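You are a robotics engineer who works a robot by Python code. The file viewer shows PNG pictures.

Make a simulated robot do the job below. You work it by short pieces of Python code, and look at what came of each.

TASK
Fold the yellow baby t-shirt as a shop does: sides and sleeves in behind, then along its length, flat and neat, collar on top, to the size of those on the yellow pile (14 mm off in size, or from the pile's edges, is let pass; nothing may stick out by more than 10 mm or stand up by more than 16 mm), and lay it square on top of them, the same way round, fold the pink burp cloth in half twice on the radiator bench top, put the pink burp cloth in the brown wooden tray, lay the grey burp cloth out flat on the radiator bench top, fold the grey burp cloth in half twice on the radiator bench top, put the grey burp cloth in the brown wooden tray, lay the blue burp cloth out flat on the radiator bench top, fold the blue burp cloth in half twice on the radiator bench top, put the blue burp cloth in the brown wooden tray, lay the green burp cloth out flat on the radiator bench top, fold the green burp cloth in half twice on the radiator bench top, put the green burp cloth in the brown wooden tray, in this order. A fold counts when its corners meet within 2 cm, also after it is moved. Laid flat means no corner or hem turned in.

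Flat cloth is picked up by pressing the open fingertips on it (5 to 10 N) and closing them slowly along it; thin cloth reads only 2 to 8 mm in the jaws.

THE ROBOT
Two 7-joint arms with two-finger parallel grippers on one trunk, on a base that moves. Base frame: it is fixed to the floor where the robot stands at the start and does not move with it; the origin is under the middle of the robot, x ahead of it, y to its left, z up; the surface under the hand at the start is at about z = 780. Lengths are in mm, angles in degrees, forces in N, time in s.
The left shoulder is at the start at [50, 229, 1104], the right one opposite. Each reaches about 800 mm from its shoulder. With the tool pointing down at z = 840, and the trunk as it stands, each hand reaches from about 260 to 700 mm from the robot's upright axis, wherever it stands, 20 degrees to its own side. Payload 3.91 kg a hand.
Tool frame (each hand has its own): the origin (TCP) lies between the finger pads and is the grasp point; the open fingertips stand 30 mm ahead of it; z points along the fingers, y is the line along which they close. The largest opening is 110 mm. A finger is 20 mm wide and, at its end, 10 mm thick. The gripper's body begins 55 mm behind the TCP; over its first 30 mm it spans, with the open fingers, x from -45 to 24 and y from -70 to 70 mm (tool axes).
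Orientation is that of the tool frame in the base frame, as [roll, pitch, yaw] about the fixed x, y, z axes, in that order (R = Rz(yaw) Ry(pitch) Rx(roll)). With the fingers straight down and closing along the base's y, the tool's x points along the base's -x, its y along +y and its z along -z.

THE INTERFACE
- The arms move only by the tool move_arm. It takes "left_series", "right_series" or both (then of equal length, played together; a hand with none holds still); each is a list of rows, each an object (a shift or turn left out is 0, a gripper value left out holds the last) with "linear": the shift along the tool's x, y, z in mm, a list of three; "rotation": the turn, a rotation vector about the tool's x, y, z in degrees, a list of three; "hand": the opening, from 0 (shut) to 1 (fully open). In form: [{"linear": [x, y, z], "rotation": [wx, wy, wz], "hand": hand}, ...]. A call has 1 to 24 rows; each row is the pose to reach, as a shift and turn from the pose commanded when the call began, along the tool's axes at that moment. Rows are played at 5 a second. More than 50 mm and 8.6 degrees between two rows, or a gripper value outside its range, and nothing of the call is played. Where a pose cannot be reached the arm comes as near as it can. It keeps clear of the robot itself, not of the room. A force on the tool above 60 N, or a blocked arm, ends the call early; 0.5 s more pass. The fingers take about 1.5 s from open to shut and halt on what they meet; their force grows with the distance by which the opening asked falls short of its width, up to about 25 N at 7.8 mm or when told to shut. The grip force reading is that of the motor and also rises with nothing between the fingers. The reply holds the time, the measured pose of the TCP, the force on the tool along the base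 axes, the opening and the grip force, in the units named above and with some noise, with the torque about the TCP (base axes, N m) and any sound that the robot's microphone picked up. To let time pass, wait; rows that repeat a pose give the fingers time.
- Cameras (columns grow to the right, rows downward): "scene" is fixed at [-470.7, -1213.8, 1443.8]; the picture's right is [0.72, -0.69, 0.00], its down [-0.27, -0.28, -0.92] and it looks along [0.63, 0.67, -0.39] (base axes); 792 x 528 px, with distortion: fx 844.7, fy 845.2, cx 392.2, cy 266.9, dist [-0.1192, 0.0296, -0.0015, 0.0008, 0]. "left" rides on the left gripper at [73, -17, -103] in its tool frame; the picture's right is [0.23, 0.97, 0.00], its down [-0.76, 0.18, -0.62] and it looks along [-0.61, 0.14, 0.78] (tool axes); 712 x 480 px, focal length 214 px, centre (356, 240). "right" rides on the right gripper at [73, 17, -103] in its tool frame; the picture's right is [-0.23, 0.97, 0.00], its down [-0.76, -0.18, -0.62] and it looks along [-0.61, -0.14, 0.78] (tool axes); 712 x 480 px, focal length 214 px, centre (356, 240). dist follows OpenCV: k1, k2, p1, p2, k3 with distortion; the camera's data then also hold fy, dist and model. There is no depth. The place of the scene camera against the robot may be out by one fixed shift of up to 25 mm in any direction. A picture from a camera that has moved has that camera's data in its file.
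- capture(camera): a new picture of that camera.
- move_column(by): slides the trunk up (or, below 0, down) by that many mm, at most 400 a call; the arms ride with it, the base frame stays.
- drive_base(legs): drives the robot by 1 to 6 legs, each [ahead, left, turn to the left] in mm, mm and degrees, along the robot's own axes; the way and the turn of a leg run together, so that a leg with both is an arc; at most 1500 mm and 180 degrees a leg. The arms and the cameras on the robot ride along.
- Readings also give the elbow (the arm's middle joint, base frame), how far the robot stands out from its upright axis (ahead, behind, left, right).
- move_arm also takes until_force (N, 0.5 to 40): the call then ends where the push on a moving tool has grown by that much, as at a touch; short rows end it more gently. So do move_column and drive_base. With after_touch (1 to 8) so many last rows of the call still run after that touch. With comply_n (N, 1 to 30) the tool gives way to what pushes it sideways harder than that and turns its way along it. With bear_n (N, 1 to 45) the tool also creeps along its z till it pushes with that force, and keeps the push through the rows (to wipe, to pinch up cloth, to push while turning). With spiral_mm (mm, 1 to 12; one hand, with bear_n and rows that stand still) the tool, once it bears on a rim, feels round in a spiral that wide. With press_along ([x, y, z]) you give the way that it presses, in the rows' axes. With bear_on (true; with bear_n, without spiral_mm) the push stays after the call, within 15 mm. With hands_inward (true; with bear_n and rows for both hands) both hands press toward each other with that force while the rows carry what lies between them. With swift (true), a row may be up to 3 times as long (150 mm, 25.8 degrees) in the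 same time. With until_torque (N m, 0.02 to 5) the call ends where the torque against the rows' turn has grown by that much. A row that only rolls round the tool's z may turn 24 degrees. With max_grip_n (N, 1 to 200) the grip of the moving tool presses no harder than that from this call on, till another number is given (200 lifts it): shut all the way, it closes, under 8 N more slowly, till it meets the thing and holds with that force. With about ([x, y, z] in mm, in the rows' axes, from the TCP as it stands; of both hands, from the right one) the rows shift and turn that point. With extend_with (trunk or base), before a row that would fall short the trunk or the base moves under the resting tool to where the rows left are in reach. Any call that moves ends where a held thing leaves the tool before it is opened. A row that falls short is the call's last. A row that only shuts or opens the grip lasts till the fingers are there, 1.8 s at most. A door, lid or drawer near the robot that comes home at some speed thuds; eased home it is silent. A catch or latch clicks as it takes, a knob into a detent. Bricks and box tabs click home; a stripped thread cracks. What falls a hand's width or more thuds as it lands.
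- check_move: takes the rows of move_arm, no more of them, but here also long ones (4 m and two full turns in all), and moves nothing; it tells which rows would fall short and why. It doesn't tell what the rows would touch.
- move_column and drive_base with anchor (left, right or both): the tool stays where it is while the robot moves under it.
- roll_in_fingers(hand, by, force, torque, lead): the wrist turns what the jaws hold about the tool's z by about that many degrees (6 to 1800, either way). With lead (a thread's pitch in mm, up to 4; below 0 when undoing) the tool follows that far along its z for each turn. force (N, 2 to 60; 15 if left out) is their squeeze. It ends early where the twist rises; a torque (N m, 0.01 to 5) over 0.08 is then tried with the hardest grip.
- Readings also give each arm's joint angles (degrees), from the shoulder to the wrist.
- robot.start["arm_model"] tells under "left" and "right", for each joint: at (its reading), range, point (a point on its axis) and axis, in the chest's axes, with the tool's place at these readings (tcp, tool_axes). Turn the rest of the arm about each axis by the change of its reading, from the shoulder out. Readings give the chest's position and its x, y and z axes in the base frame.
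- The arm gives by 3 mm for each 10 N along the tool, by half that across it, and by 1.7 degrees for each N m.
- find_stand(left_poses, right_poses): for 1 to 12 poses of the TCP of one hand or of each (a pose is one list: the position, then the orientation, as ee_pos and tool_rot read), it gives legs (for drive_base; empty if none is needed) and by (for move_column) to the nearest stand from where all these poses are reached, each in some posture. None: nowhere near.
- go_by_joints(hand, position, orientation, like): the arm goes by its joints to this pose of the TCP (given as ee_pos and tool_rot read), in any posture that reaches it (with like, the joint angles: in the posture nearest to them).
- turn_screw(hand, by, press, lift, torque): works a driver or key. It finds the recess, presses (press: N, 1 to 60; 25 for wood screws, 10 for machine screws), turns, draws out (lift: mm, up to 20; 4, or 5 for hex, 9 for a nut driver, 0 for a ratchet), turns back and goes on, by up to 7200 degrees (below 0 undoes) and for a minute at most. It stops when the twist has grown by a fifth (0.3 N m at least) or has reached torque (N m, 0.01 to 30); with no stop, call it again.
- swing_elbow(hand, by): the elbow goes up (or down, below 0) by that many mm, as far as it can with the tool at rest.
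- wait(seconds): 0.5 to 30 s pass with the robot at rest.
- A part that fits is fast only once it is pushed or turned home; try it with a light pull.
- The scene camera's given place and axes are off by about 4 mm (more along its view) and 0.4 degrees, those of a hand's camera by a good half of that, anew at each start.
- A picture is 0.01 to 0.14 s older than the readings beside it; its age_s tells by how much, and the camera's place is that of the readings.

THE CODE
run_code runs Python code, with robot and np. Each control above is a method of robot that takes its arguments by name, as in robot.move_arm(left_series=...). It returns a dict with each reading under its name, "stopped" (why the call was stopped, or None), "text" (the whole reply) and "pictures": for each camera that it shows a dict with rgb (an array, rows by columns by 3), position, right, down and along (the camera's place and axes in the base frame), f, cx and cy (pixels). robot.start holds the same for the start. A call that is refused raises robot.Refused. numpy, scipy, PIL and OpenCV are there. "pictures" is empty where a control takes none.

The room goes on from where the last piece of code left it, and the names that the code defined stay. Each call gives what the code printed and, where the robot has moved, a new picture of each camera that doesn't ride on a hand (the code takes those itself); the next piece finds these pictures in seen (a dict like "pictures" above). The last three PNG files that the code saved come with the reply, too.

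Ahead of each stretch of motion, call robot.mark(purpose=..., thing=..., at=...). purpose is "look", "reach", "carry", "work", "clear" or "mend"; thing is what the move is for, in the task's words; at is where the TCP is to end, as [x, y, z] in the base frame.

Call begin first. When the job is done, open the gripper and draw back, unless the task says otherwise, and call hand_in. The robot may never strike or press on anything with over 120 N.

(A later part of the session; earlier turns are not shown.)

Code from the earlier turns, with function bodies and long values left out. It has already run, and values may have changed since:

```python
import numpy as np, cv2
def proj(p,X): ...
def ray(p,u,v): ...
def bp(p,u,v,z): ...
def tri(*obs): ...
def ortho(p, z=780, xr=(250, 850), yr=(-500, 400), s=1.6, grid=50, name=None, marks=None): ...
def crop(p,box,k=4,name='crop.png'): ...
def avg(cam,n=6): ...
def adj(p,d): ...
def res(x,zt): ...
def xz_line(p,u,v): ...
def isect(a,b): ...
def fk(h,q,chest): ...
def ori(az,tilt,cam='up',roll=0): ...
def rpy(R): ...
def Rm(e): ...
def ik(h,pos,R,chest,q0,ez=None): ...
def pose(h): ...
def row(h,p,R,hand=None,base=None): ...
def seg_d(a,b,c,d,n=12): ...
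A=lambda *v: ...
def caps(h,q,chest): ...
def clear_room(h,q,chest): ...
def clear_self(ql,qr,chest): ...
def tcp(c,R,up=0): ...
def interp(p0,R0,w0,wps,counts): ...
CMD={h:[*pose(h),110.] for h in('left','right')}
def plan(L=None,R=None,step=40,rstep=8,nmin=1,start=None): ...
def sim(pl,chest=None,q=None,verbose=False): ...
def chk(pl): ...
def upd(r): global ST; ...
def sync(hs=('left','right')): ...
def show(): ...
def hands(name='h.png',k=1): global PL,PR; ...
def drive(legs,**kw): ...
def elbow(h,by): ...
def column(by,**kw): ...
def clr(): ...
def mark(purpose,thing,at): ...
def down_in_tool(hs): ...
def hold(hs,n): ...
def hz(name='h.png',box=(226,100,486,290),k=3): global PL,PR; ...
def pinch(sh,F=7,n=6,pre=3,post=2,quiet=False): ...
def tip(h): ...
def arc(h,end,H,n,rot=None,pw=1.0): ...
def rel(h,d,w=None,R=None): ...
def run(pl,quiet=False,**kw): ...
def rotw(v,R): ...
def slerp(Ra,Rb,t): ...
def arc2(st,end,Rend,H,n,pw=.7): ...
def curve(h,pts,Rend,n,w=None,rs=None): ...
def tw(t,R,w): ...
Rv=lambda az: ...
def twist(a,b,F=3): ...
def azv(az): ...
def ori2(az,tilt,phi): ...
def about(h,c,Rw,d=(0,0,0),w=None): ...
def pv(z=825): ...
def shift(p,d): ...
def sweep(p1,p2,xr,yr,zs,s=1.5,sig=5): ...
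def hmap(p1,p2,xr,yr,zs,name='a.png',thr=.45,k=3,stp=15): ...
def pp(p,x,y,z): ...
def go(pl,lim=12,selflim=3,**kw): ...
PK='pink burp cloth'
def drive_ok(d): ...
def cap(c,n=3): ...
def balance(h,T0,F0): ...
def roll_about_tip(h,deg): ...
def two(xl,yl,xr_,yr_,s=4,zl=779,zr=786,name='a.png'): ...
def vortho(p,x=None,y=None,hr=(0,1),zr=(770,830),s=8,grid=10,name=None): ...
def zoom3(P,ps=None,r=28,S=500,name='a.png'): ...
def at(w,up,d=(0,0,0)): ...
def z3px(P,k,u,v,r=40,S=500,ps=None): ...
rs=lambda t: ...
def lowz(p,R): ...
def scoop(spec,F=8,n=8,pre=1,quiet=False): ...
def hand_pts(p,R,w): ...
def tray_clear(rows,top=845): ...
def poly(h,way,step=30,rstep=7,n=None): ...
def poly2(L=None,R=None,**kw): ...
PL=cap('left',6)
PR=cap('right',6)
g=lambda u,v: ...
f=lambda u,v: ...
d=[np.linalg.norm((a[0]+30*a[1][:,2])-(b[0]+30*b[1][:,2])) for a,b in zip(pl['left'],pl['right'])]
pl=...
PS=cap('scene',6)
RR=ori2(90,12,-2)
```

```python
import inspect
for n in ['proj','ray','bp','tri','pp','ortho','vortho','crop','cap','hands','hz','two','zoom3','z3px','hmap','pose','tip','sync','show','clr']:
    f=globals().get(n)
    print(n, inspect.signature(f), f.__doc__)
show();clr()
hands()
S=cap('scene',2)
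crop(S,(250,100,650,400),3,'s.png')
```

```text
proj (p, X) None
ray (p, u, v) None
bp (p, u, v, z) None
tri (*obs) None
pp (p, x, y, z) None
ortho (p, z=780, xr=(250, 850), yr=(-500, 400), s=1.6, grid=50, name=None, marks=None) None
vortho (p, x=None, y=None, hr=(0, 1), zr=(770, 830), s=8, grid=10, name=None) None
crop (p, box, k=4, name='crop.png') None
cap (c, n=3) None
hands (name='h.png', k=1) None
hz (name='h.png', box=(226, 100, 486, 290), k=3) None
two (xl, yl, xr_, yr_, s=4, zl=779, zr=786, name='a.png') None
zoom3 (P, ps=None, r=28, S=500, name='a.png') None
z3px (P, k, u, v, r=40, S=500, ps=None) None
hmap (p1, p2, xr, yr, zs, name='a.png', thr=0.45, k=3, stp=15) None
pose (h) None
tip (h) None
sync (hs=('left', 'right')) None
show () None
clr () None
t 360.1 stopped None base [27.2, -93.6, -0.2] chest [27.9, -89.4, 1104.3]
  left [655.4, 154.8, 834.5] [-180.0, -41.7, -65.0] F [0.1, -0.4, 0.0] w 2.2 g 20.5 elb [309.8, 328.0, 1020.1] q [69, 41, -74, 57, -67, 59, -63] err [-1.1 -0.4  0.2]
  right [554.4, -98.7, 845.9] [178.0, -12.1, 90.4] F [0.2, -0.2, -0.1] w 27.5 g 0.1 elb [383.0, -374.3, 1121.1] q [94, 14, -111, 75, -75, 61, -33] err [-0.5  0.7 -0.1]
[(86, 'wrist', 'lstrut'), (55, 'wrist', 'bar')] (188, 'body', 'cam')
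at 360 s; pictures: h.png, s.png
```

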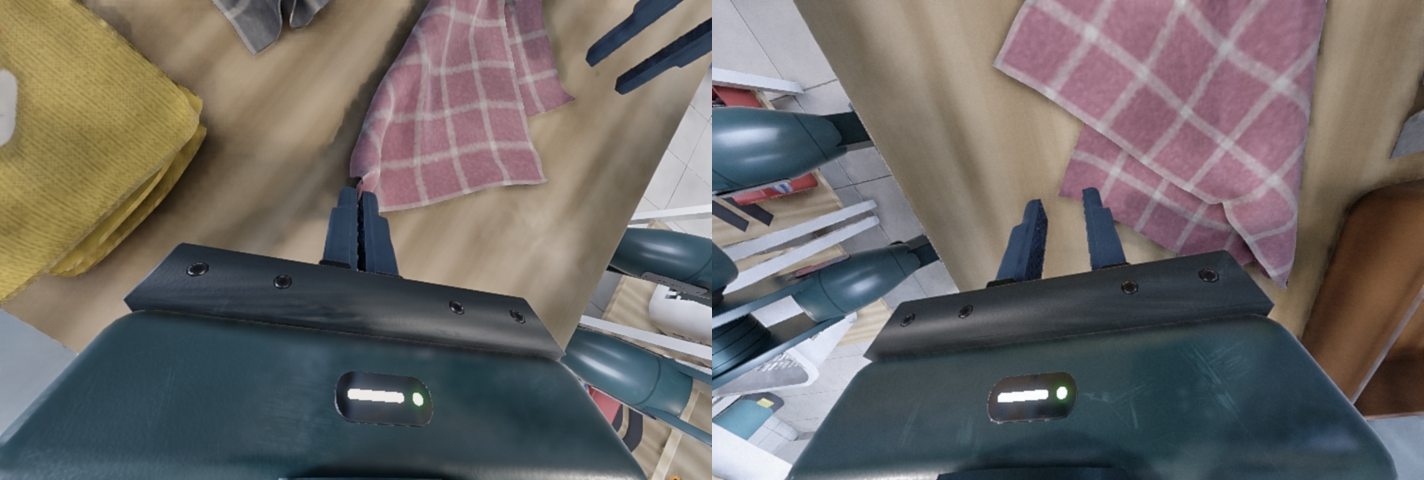

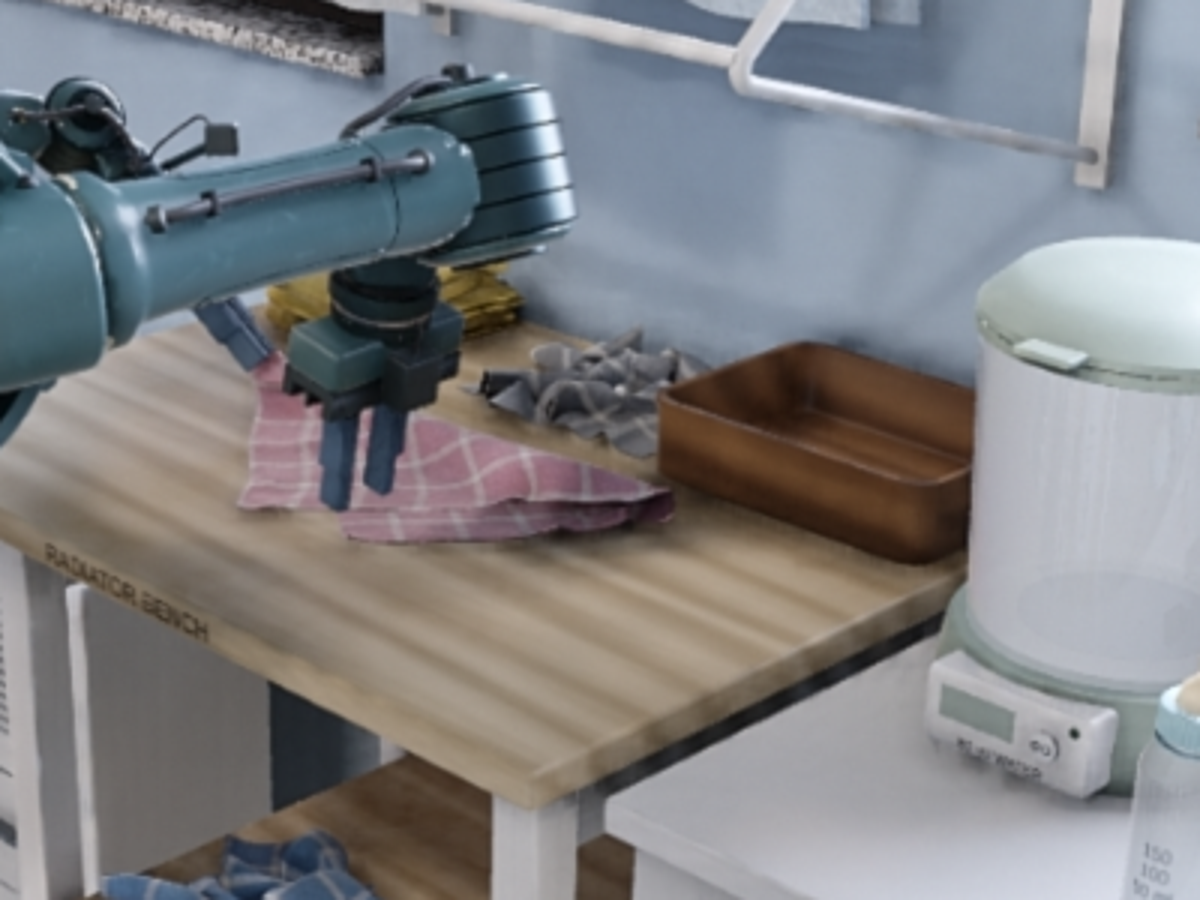

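```python
hands()
ortho(PR,786,xr=(500,720),yr=(-240,40),s=4,grid=20,name='a.png')
print(tip('right'),CMD['right'][1].round(2))
```

```text
[555.94195189 -93.17481919 816.66228029] [[-0.01  1.    0.03]
 [ 0.98 -0.    0.21]
 [ 0.21  0.03 -0.98]]
at 360 s; pictures: h.png, a.png
```

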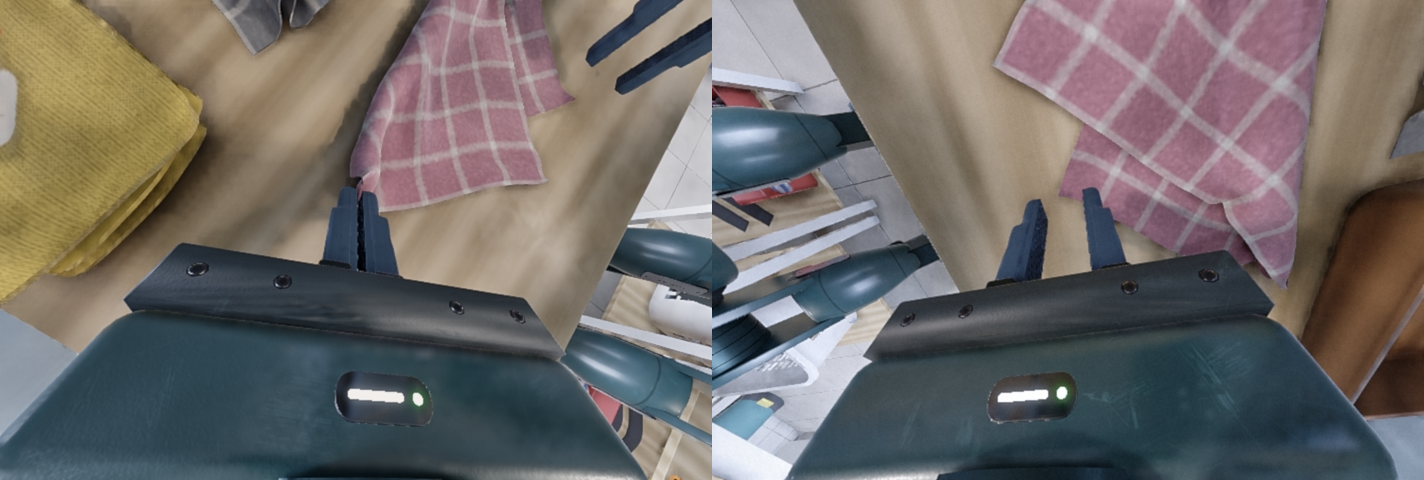

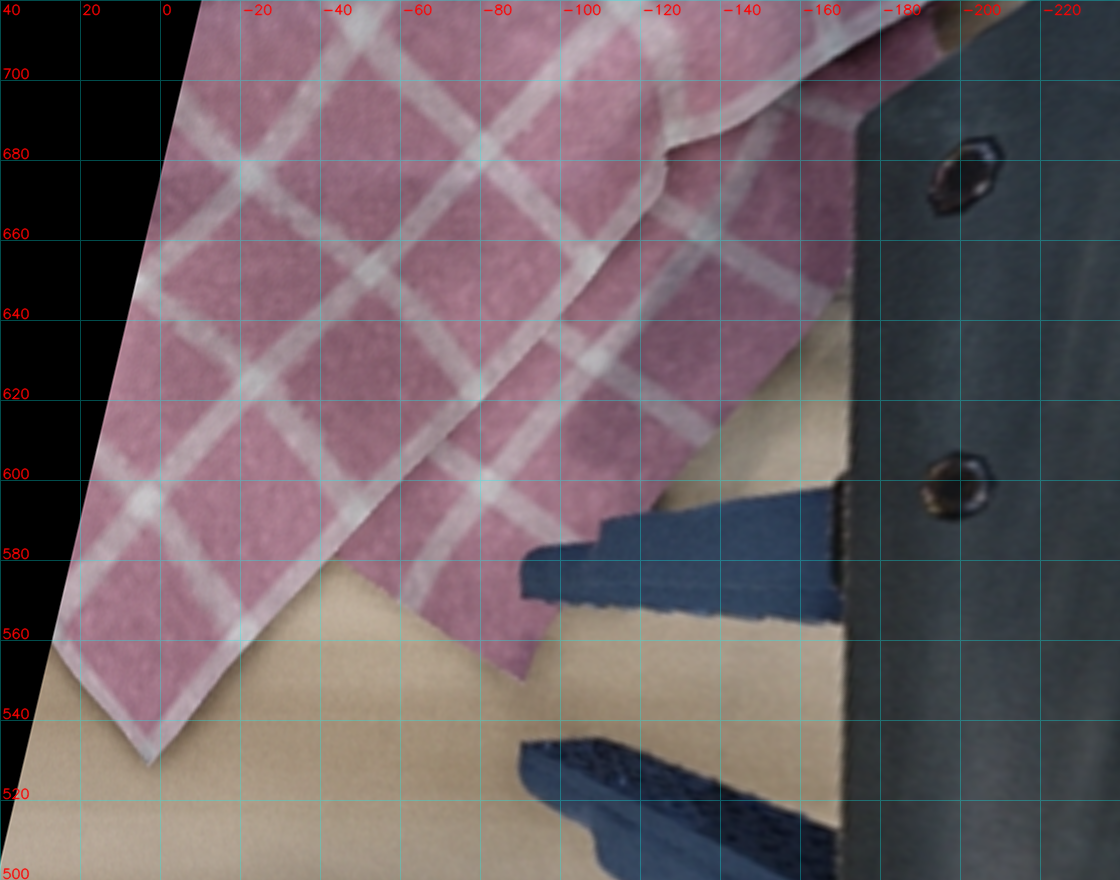

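```python
Rr=ori2(90,12,-2)
p=tcp((561,-95),Rr,8)
mark('reach',PK,p)
go(plan(R=[(p,Rr,28)],step=14),quiet=True)
pinch({'right':(12,0,0)},F=6,n=6,pre=3,post=2)
hz()
```

```text
{'right': (65, 'fore', 'bar'), 'self': (176, 'body', 'cam')}
  reply: ['stops so far: 1']
  reply: ['stops so far: 1']
t 368.2 stopped None base [27.2, -93.6, -0.2] chest [27.3, -89.4, 1104.4]
  left [655.0, 155.0, 834.7] [-180.0, -41.8, -65.0] F [0.3, -0.2, 0.0] w 2.2 g 20.7 elb [309.8, 328.0, 1020.1] q [69, 41, -74, 57, -67, 59, -63] err [-1.5 -0.2  0.4]
  right [571.4, -92.4, 816.0] [177.7, -12.0, 90.3] F [-1.2, -1.0, 5.8] w 2.0 g 6.8 elb [385.9, -355.1, 1097.0] q [90, 10, -111, 67, -76, 60, -37] err [0. 0. 0.]
[(86, 'wrist', 'lstrut'), (75, 'fore', 'bar')] (174, 'body', 'cam')
right contact z 785.0
at 368 s; pictures: scene, h.png
```

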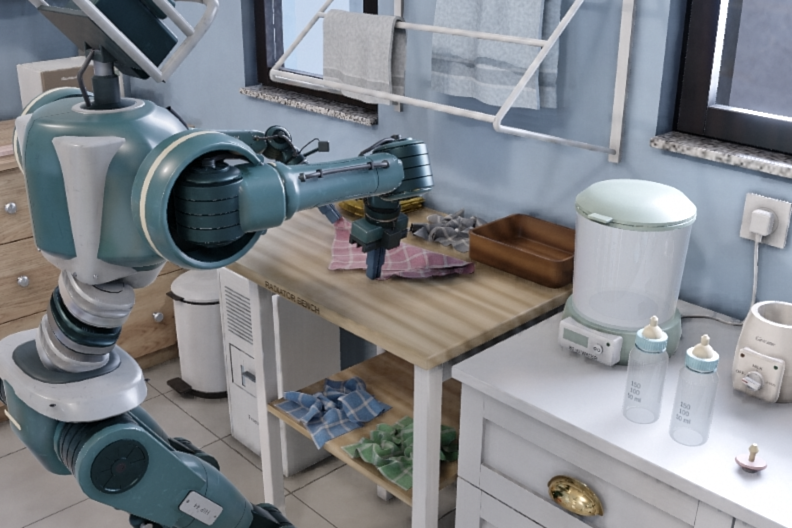

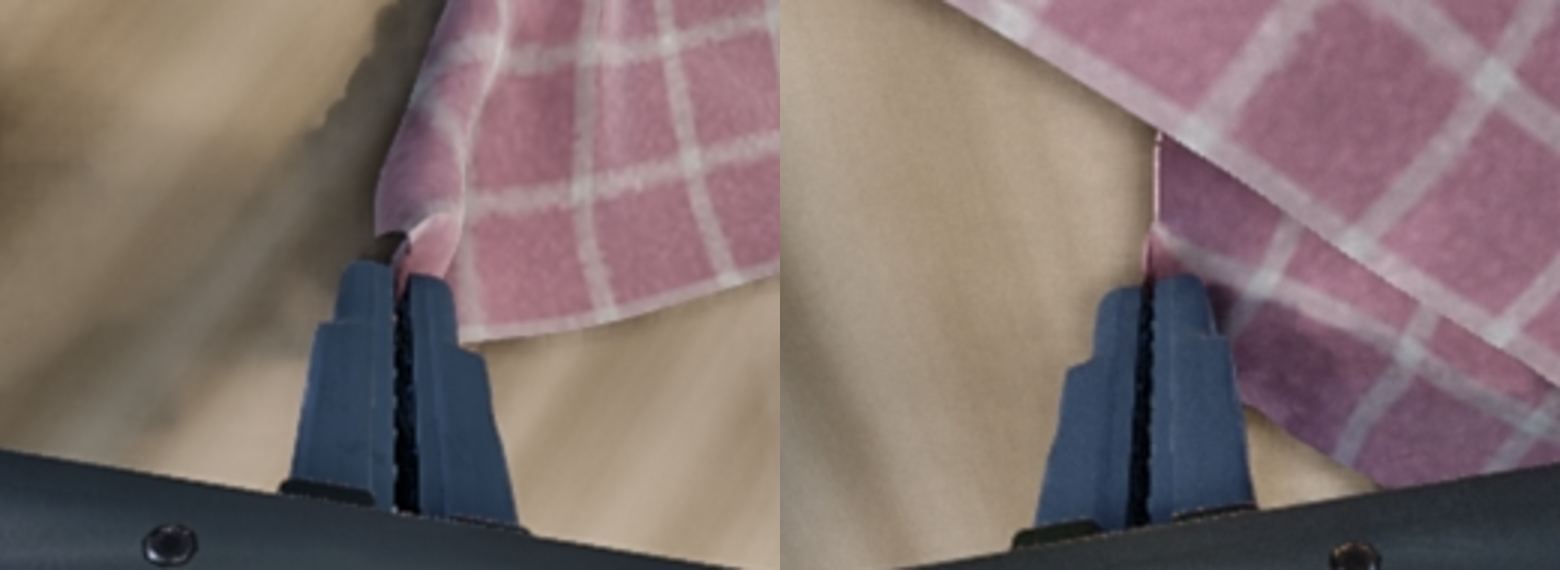

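```python
pl=poly2(L=[((610,135,850),ori(-67,46),0),((520,125,935),ori(-70,50),0),((455,115,1035),ori(-70,52),0)],
         R=[((545,-105,830),ori(85,24),0),((495,-145,925),ori(76,42),0),((455,-168,1042),ori(70,52),0)],step=30)
for i in range(len(pl['left'])):
    a=pl['left'][i];b=pl['right'][i];print(round(np.linalg.norm(a[0]+30*a[1][:,2]-b[0]-30*b[1][:,2])),end=' ')
mark('carry',PK,pl['right'][-1][0])
go(pl)
hands();S=cap('scene',2);crop(S,(200,20,600,380),3,'s.png')
```

```text
247 251 256 262 268 272 275 278 281 282 283 {'left': (58, 'cam', 'bar'), 'right': (56, 'wrist', 'bar'), 'self': (203, 'body', 'cam')}
  reply: ['stops so far: 1']
t 370.9 stopped None base [27.2, -93.6, -0.2] chest [28.1, -89.3, 1104.5]
  left [446.4, 136.7, 1053.5] [179.9, -51.8, -69.9] F [0.1, -0.5, -0.2] w 2.2 g 20.5 elb [154.2, 441.0, 1095.8] q [77, 79, -62, 117, -57, 60, -36] err [-0.5 -0.5  0. ]
  right [449.1, -191.1, 1057.3] [-179.6, -52.0, 69.8] F [-0.3, -0.1, -0.6] w 1.8 g 6.1 elb [234.9, -582.8, 1147.0] q [106, 62, -94, 122, -67, 43, -14] err [0. 0. 0.]
[(82, 'body', 'bar'), (77, 'body', 'bar')] (255, 'fing', 'fing')
at 372 s; pictures: scene, h.png, s.png
```

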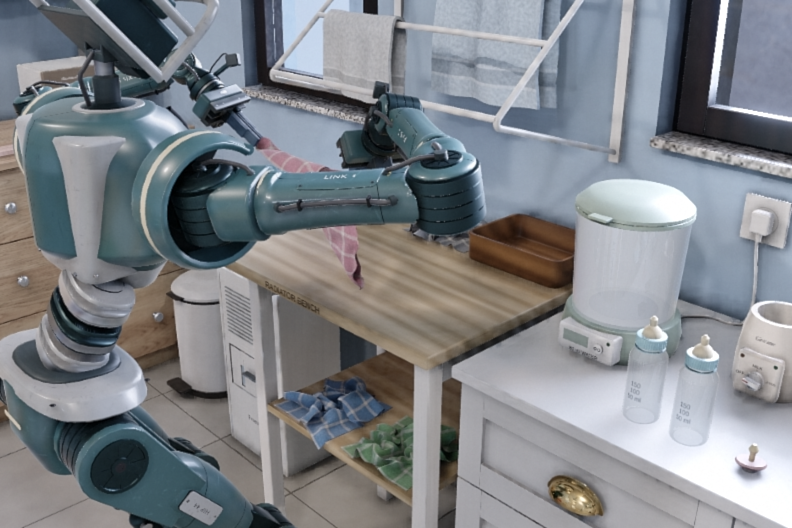

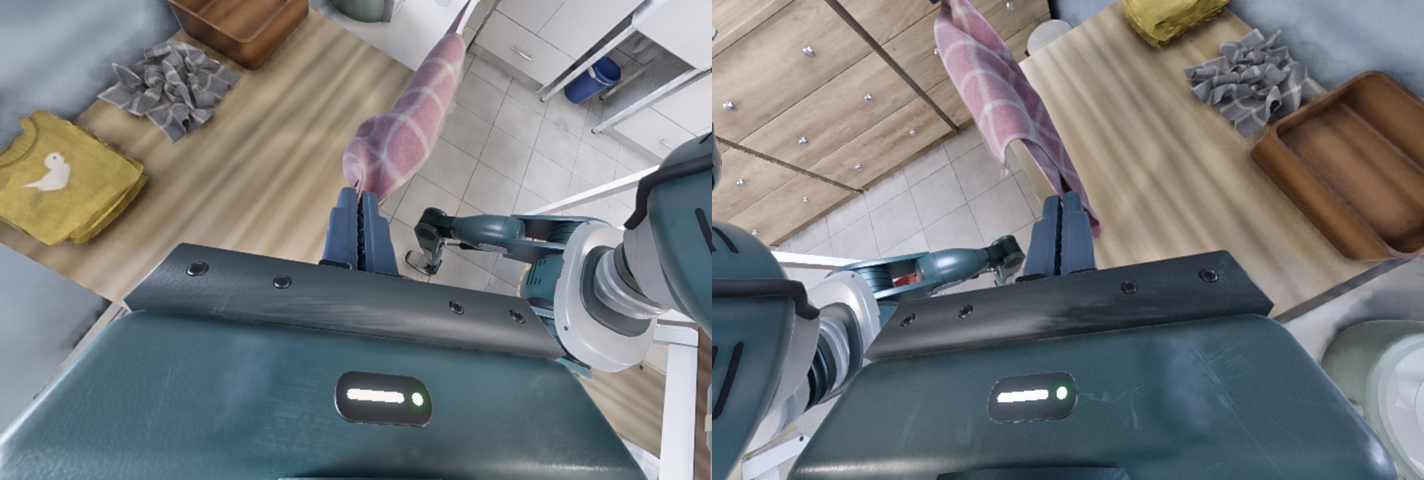

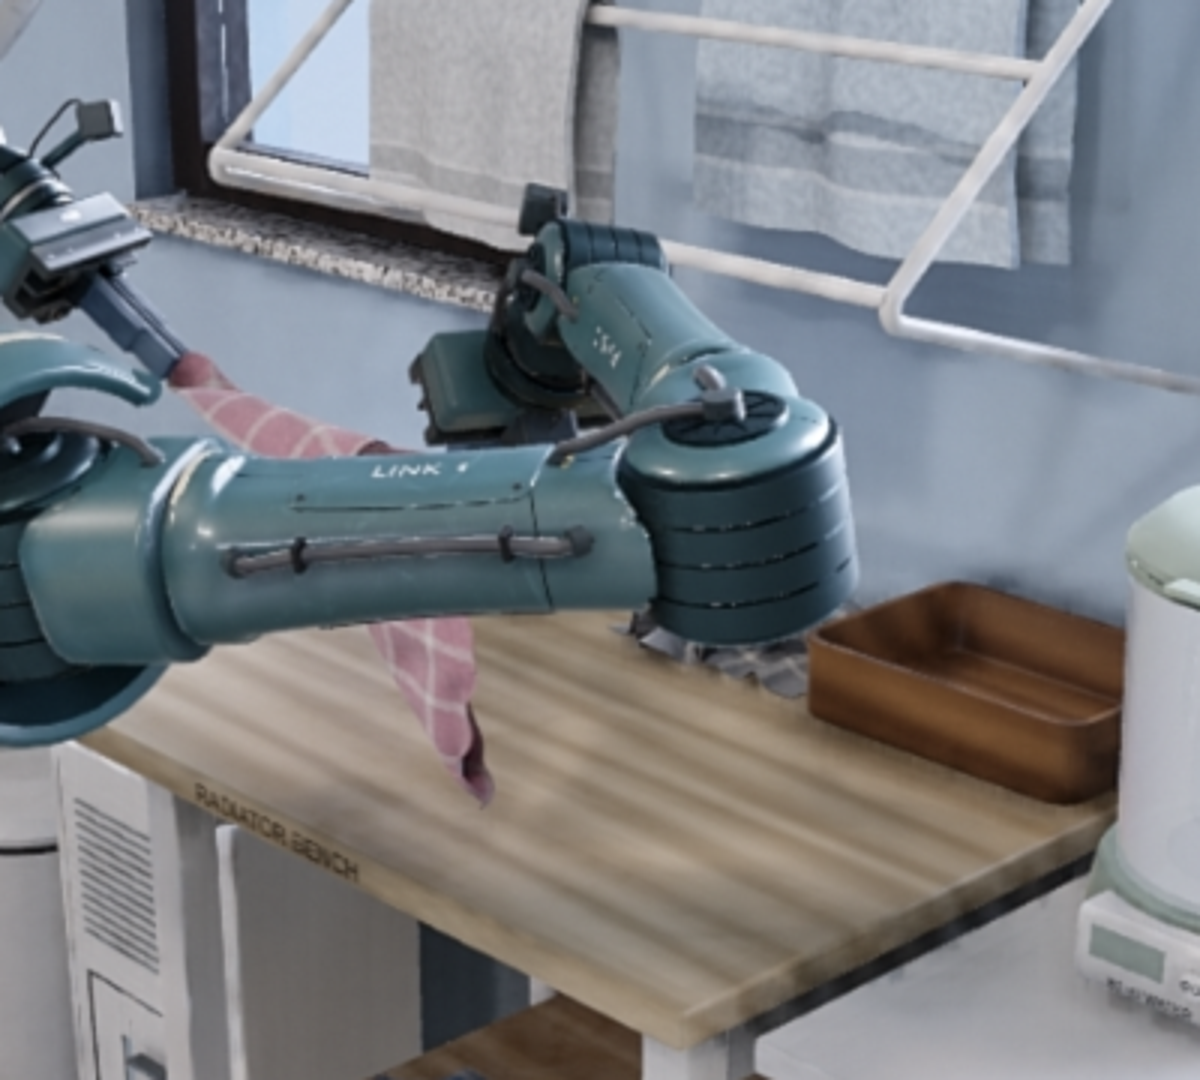

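```python
hands()
crop(PL,(280,0,520,240),4,'a.png');crop(PR,(190,0,430,260),4,'b.png');crop(S,(230,110,410,300),6,'s.png')
```

```text
at 372 s; pictures: a.png, b.png, s.png
```

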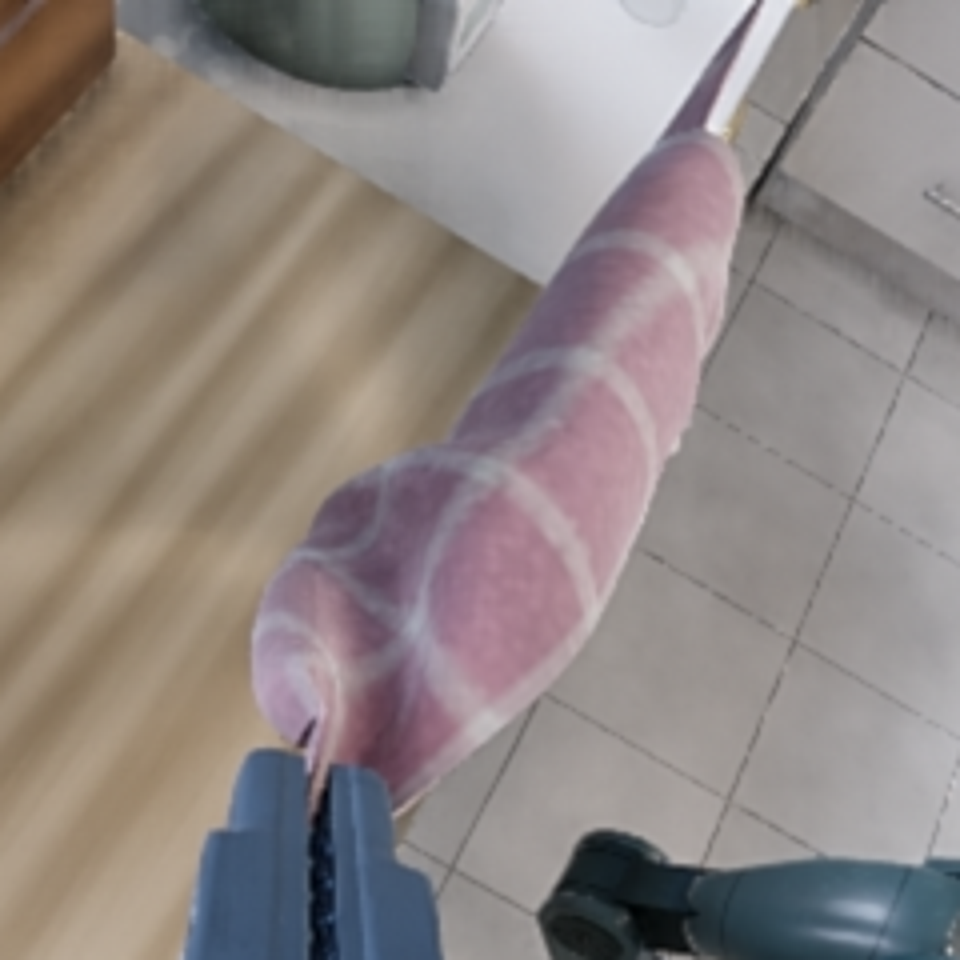

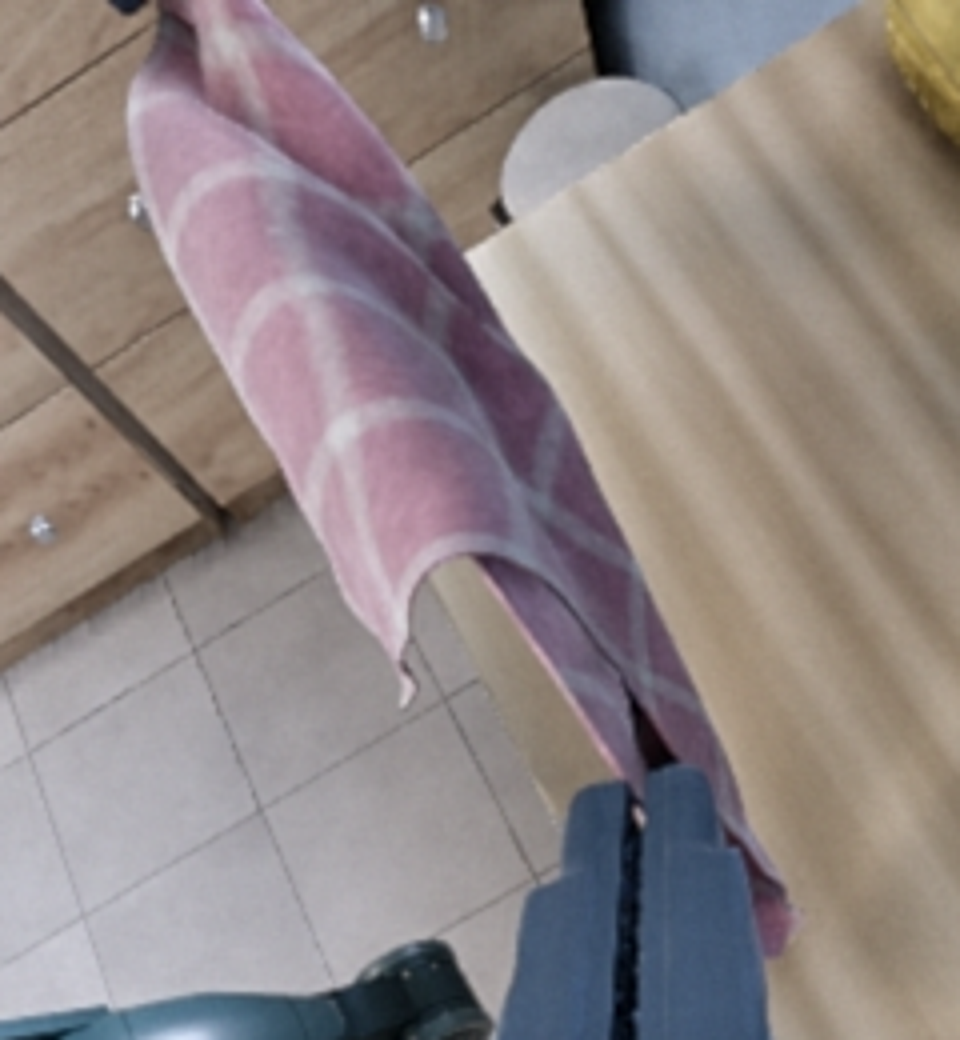

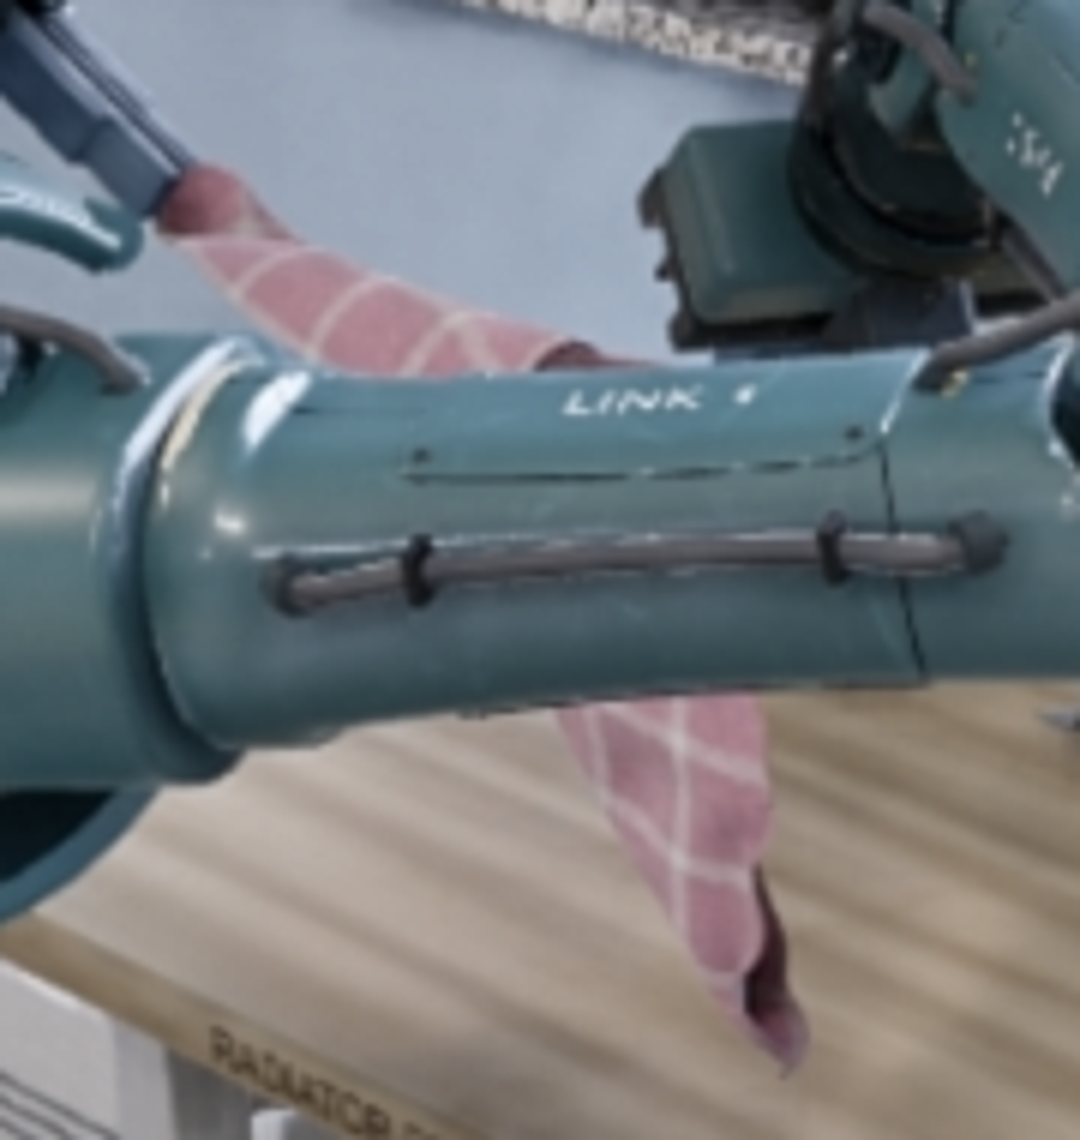

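```python
pl=poly2(L=[((465,85,1130),ori(-70,56),0),((470,60,1190),ori(-70,60),0),((470,55,1190),ori(-70,60),0)],
         R=[((458,-100,965),ori(78,54),0),((435,20,922),ori(90,56),0),((345,35,945),ori(100,58),0)],step=36)
for i in range(len(pl['left'])):
    a=pl['left'][i];b=pl['right'][i];print(round(np.linalg.norm(a[0]+30*a[1][:,2]-b[0]-30*b[1][:,2])),end=' ')
mark('mend',PK,pl['right'][-1][0])
go(pl)
hands();S=cap('scene',2);crop(S,(170,20,470,320),3,'s.png')
```

```text
263 247 235 225 220 226 243 261 272 276 {'left': (69, 'body', 'bar'), 'right': (86, 'body', 'bar'), 'self': (123, 'fing', 'cam')}
  reply: ['stops so far: 1', 'stopped in row 7 (right hand): the held thing left the tool; the commanded pose is now the measured one']
t 374.1 stopped stopped in row 7 (right hand): the held thing left the tool; the commanded pose is now the measured one base [27.2, -93.6, -0.2] chest [28.1, -89.4, 1104.1]
  left [458.0, 103.2, 1162.1] [179.9, -56.6, -69.7] F [0.3, -0.2, -0.1] w 2.2 g 20.3 elb [207.1, 421.9, 1114.9] q [90, 69, -59, 110, -55, 67, -23] err [0. 0. 0.]
  right [439.9, -16.3, 941.1] [-179.3, -55.5, 87.7] F [-0.7, -0.3, -0.3] w 0.0 g 0.1 elb [354.9, -458.9, 1096.0] q [89, 30, -99, 108, -75, 28, -22] err [0. 0. 0.]
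[(78, 'body', 'bar'), (116, 'wrist', 'bar')] (126, 'fing', 'cam')
at 375 s; pictures: scene, h.png, s.png
```

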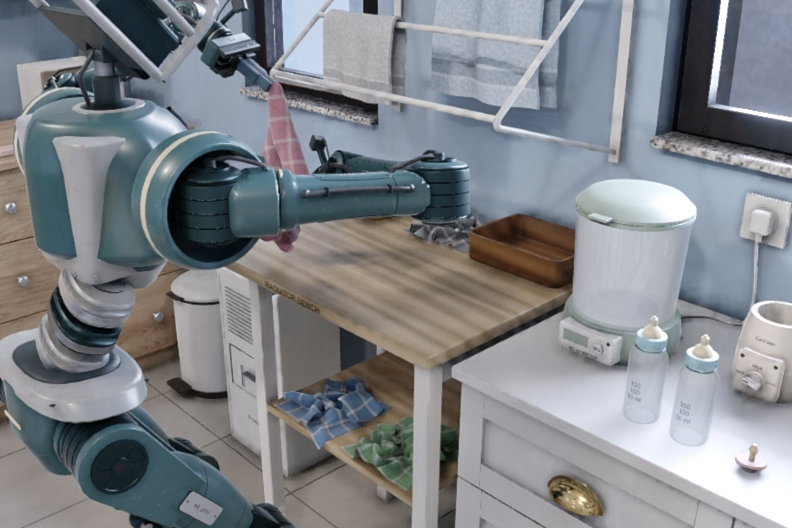

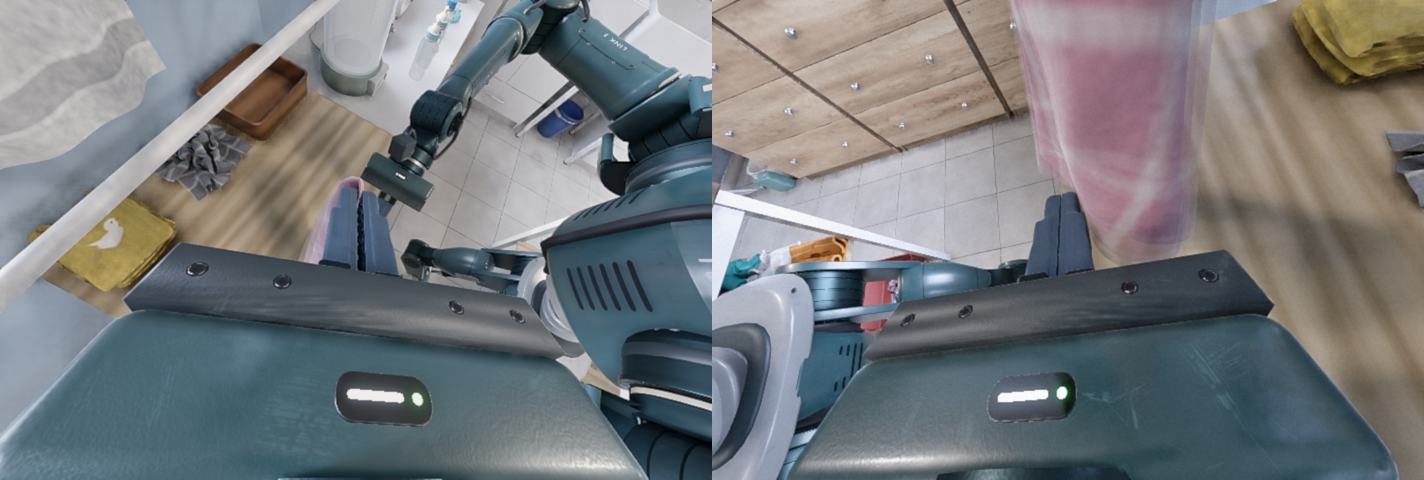

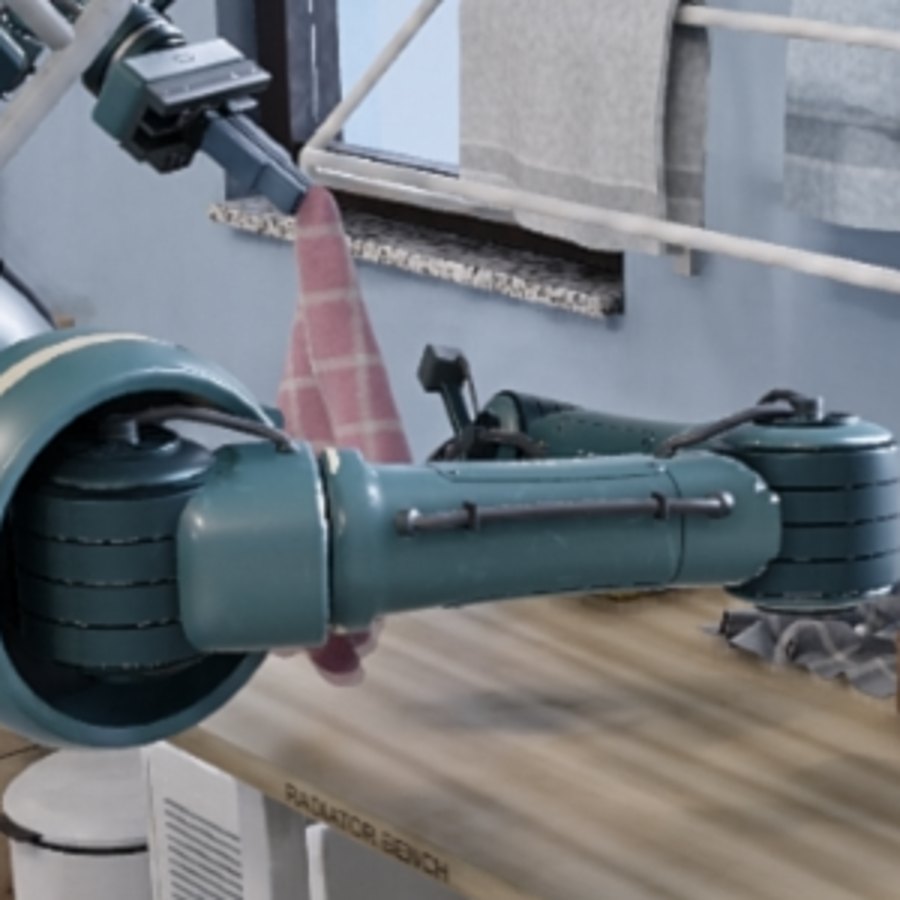

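```python
import time
time.sleep(2)
hands(k=1);S=cap('scene',3);crop(S,(230,60,370,280),5,'s.png');crop(PR,(270,0,540,280),4,'b.png')
print(tip('left'),tip('right'))
```

```text
[ 466.64003366   79.69203309 1145.58560295] [440.52592102   8.4167331  924.10908102]
at 380 s; pictures: h.png, s.png, b.png
```

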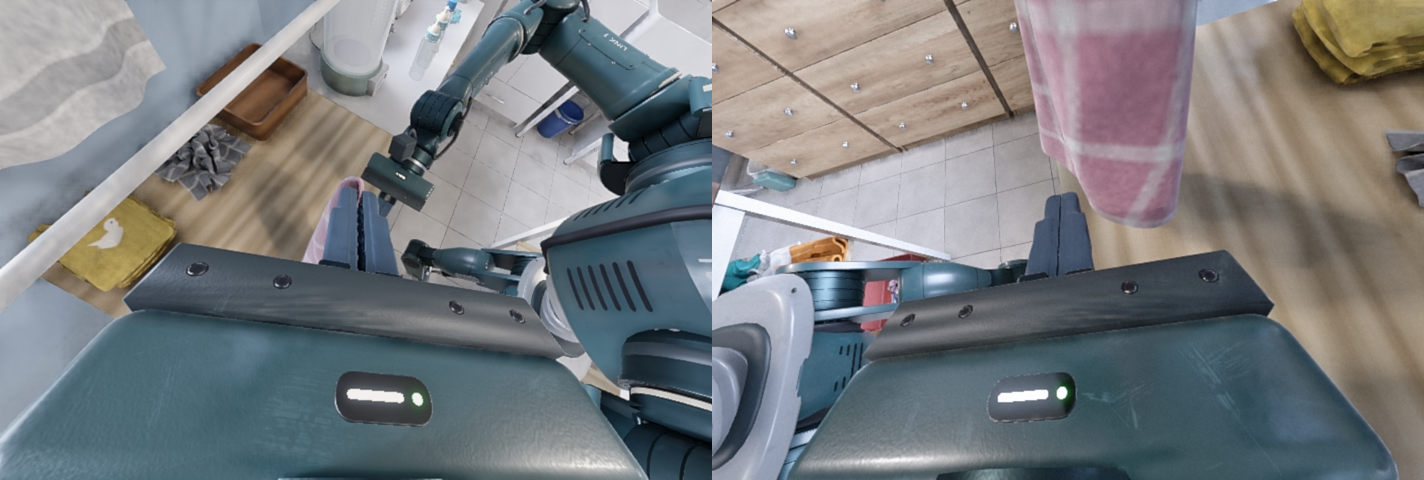

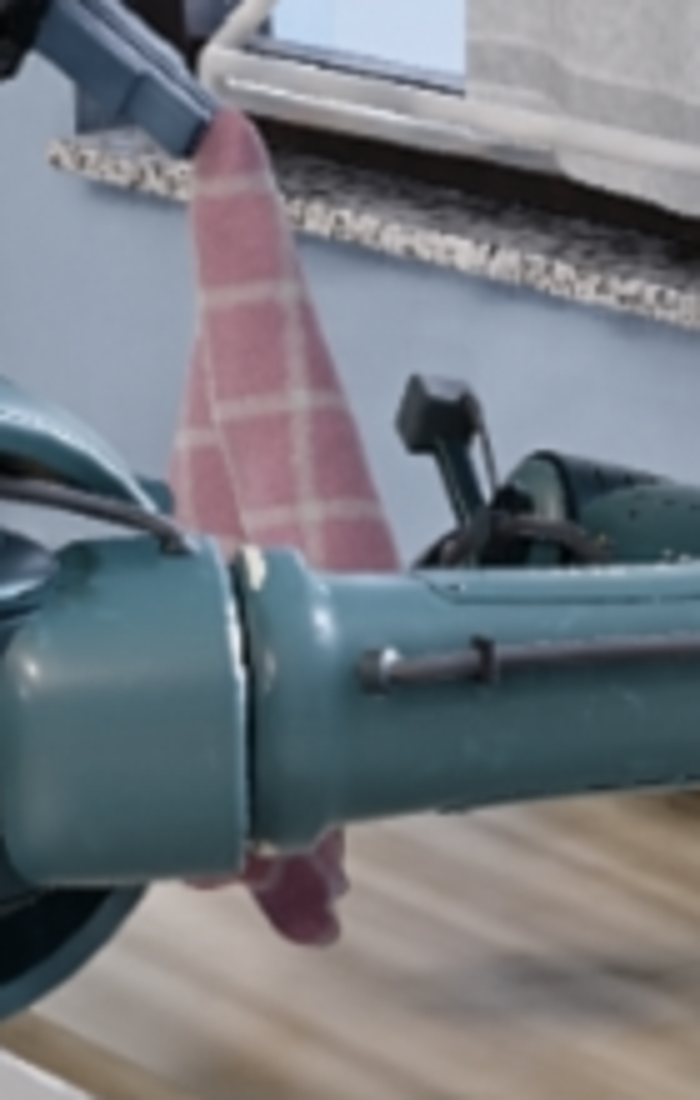

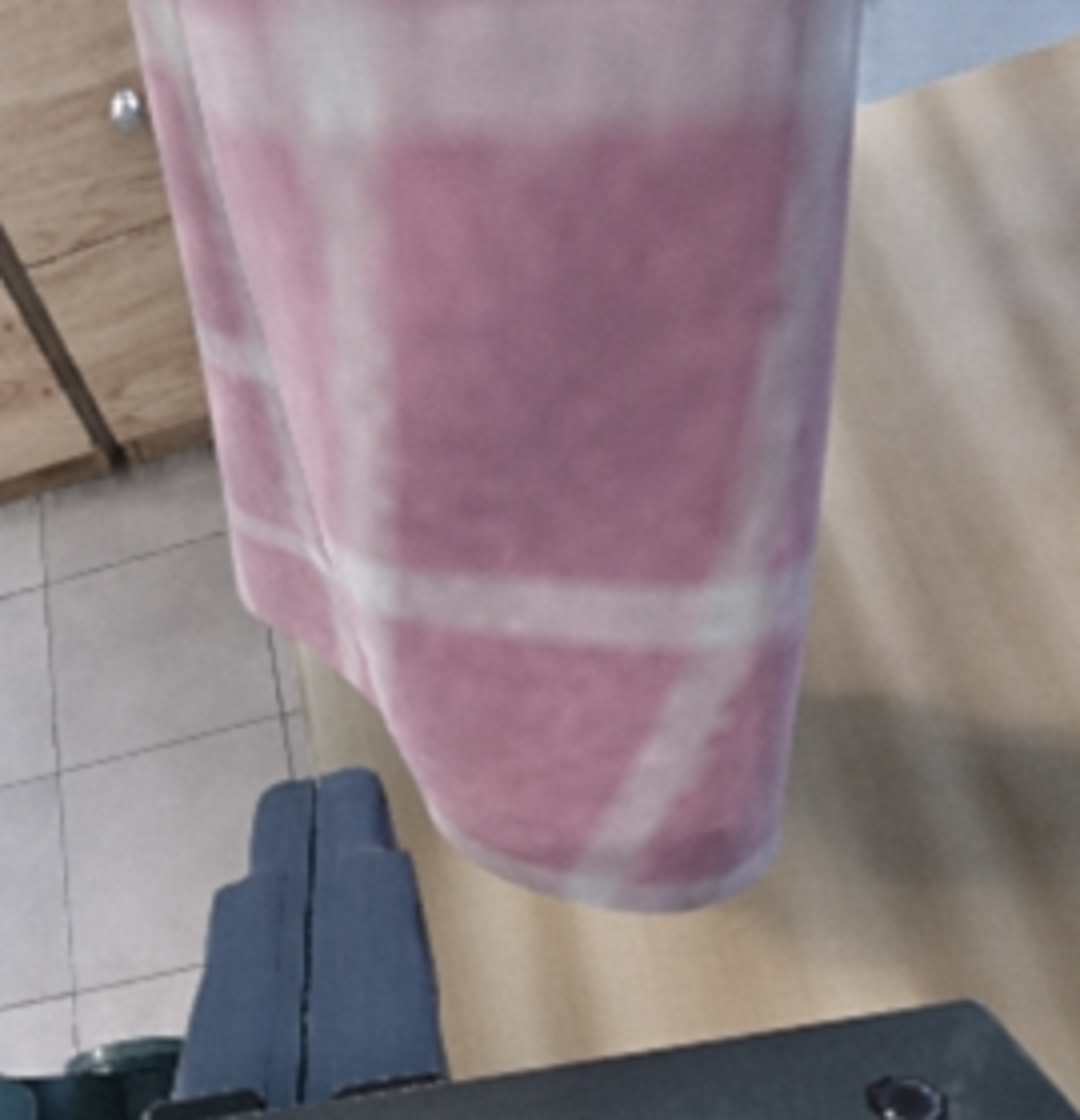

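```python
def atx(P,u,v,x=None,y=None):
    o=np.array(P['position'],float);d=ray(P,u,v);d=d[1] if isinstance(d,tuple) else d
    t=(x-o[0])/d[0] if x is not None else (y-o[1])/d[1];return (o+t*d).round()
print(ray(S,296,249))
for y in(40,80,120):print(y,atx(S,296,249,y=y),atx(S,268,236,y=y),atx(PR,366,177,y=y),atx(PR,330,150,y=y),atx(PR,435,227,y=y))
print(PR['position'])
crop(S,(250,215,330,275),12,'s.png')
```

```text
(array([ -467.72562345, -1228.49855959,  1452.63257696]), array([ 0.55545571,  0.74643476, -0.36647524]))
40 [476.  40. 830.] [410.  40. 875.] [454.  40. 908.] [436.  40. 947.] [536.  40. 732.]
80 [506.  80. 810.] [438.  80. 856.] [452.  80. 847.] [427.  80. 903.] [567.  80. 602.]
120 [536. 120. 791.] [466. 120. 838.] [450. 120. 787.] [417. 120. 859.] [597. 120. 472.]
[ 459.01236  -60.54324 1059.26352]
at 380 s; pictures: s.png
```

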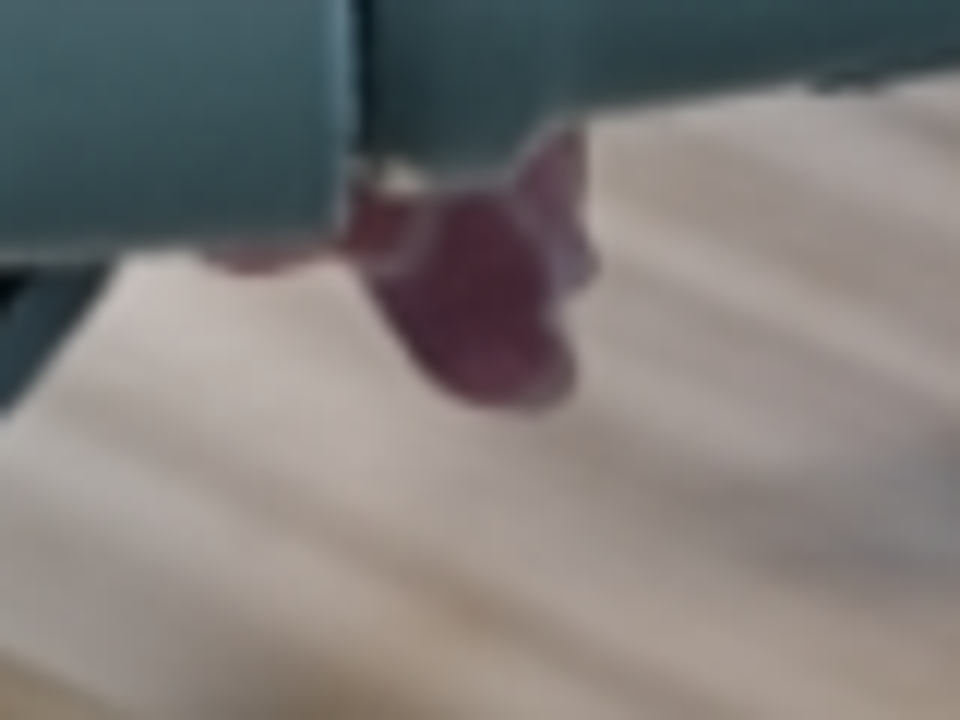

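```python
pl={'right':poly('right',[((450,-50,900),ori(88,62),25),((465,-70,838),ori(88,72),50)])}
print(lowz(*pl['right'][-1][:2]))
mark('mend',PK,pl['right'][-1][0])
go(pl)
hands();S=cap('scene',3);crop(S,(230,60,370,280),5,'s.png');crop(PR,(230,0,500,240),4,'b.png')
```

```text
821.4689012885887
{'right': (120, 'cam', 'bar'), 'self': (162, 'fing', 'cam')}
  reply: ['stops so far: 1']
t 381.4 stopped None base [27.2, -93.6, -0.2] chest [27.9, -89.2, 1104.1]
  left [457.7, 103.4, 1162.2] [180.0, -56.7, -69.7] F [0.3, -0.1, -0.3] w 2.2 g 20.8 elb [206.1, 422.0, 1115.0] q [90, 69, -59, 110, -55, 67, -23] err [-0.3  0.2  0.1]
  right [463.4, -98.6, 846.9] [179.7, -72.0, 88.2] F [-1.0, -0.1, -0.1] w 50.5 g 0.0 elb [272.1, -511.0, 956.9] q [52, 42, -76, 98, -50, 34, -77] err [-0.6 -0.1 -0.4]
[(78, 'body', 'bar'), (185, 'cam', 'bar')] (284, 'fing', 'cam')
at 381 s; pictures: scene, h.png, s.png, b.png
```

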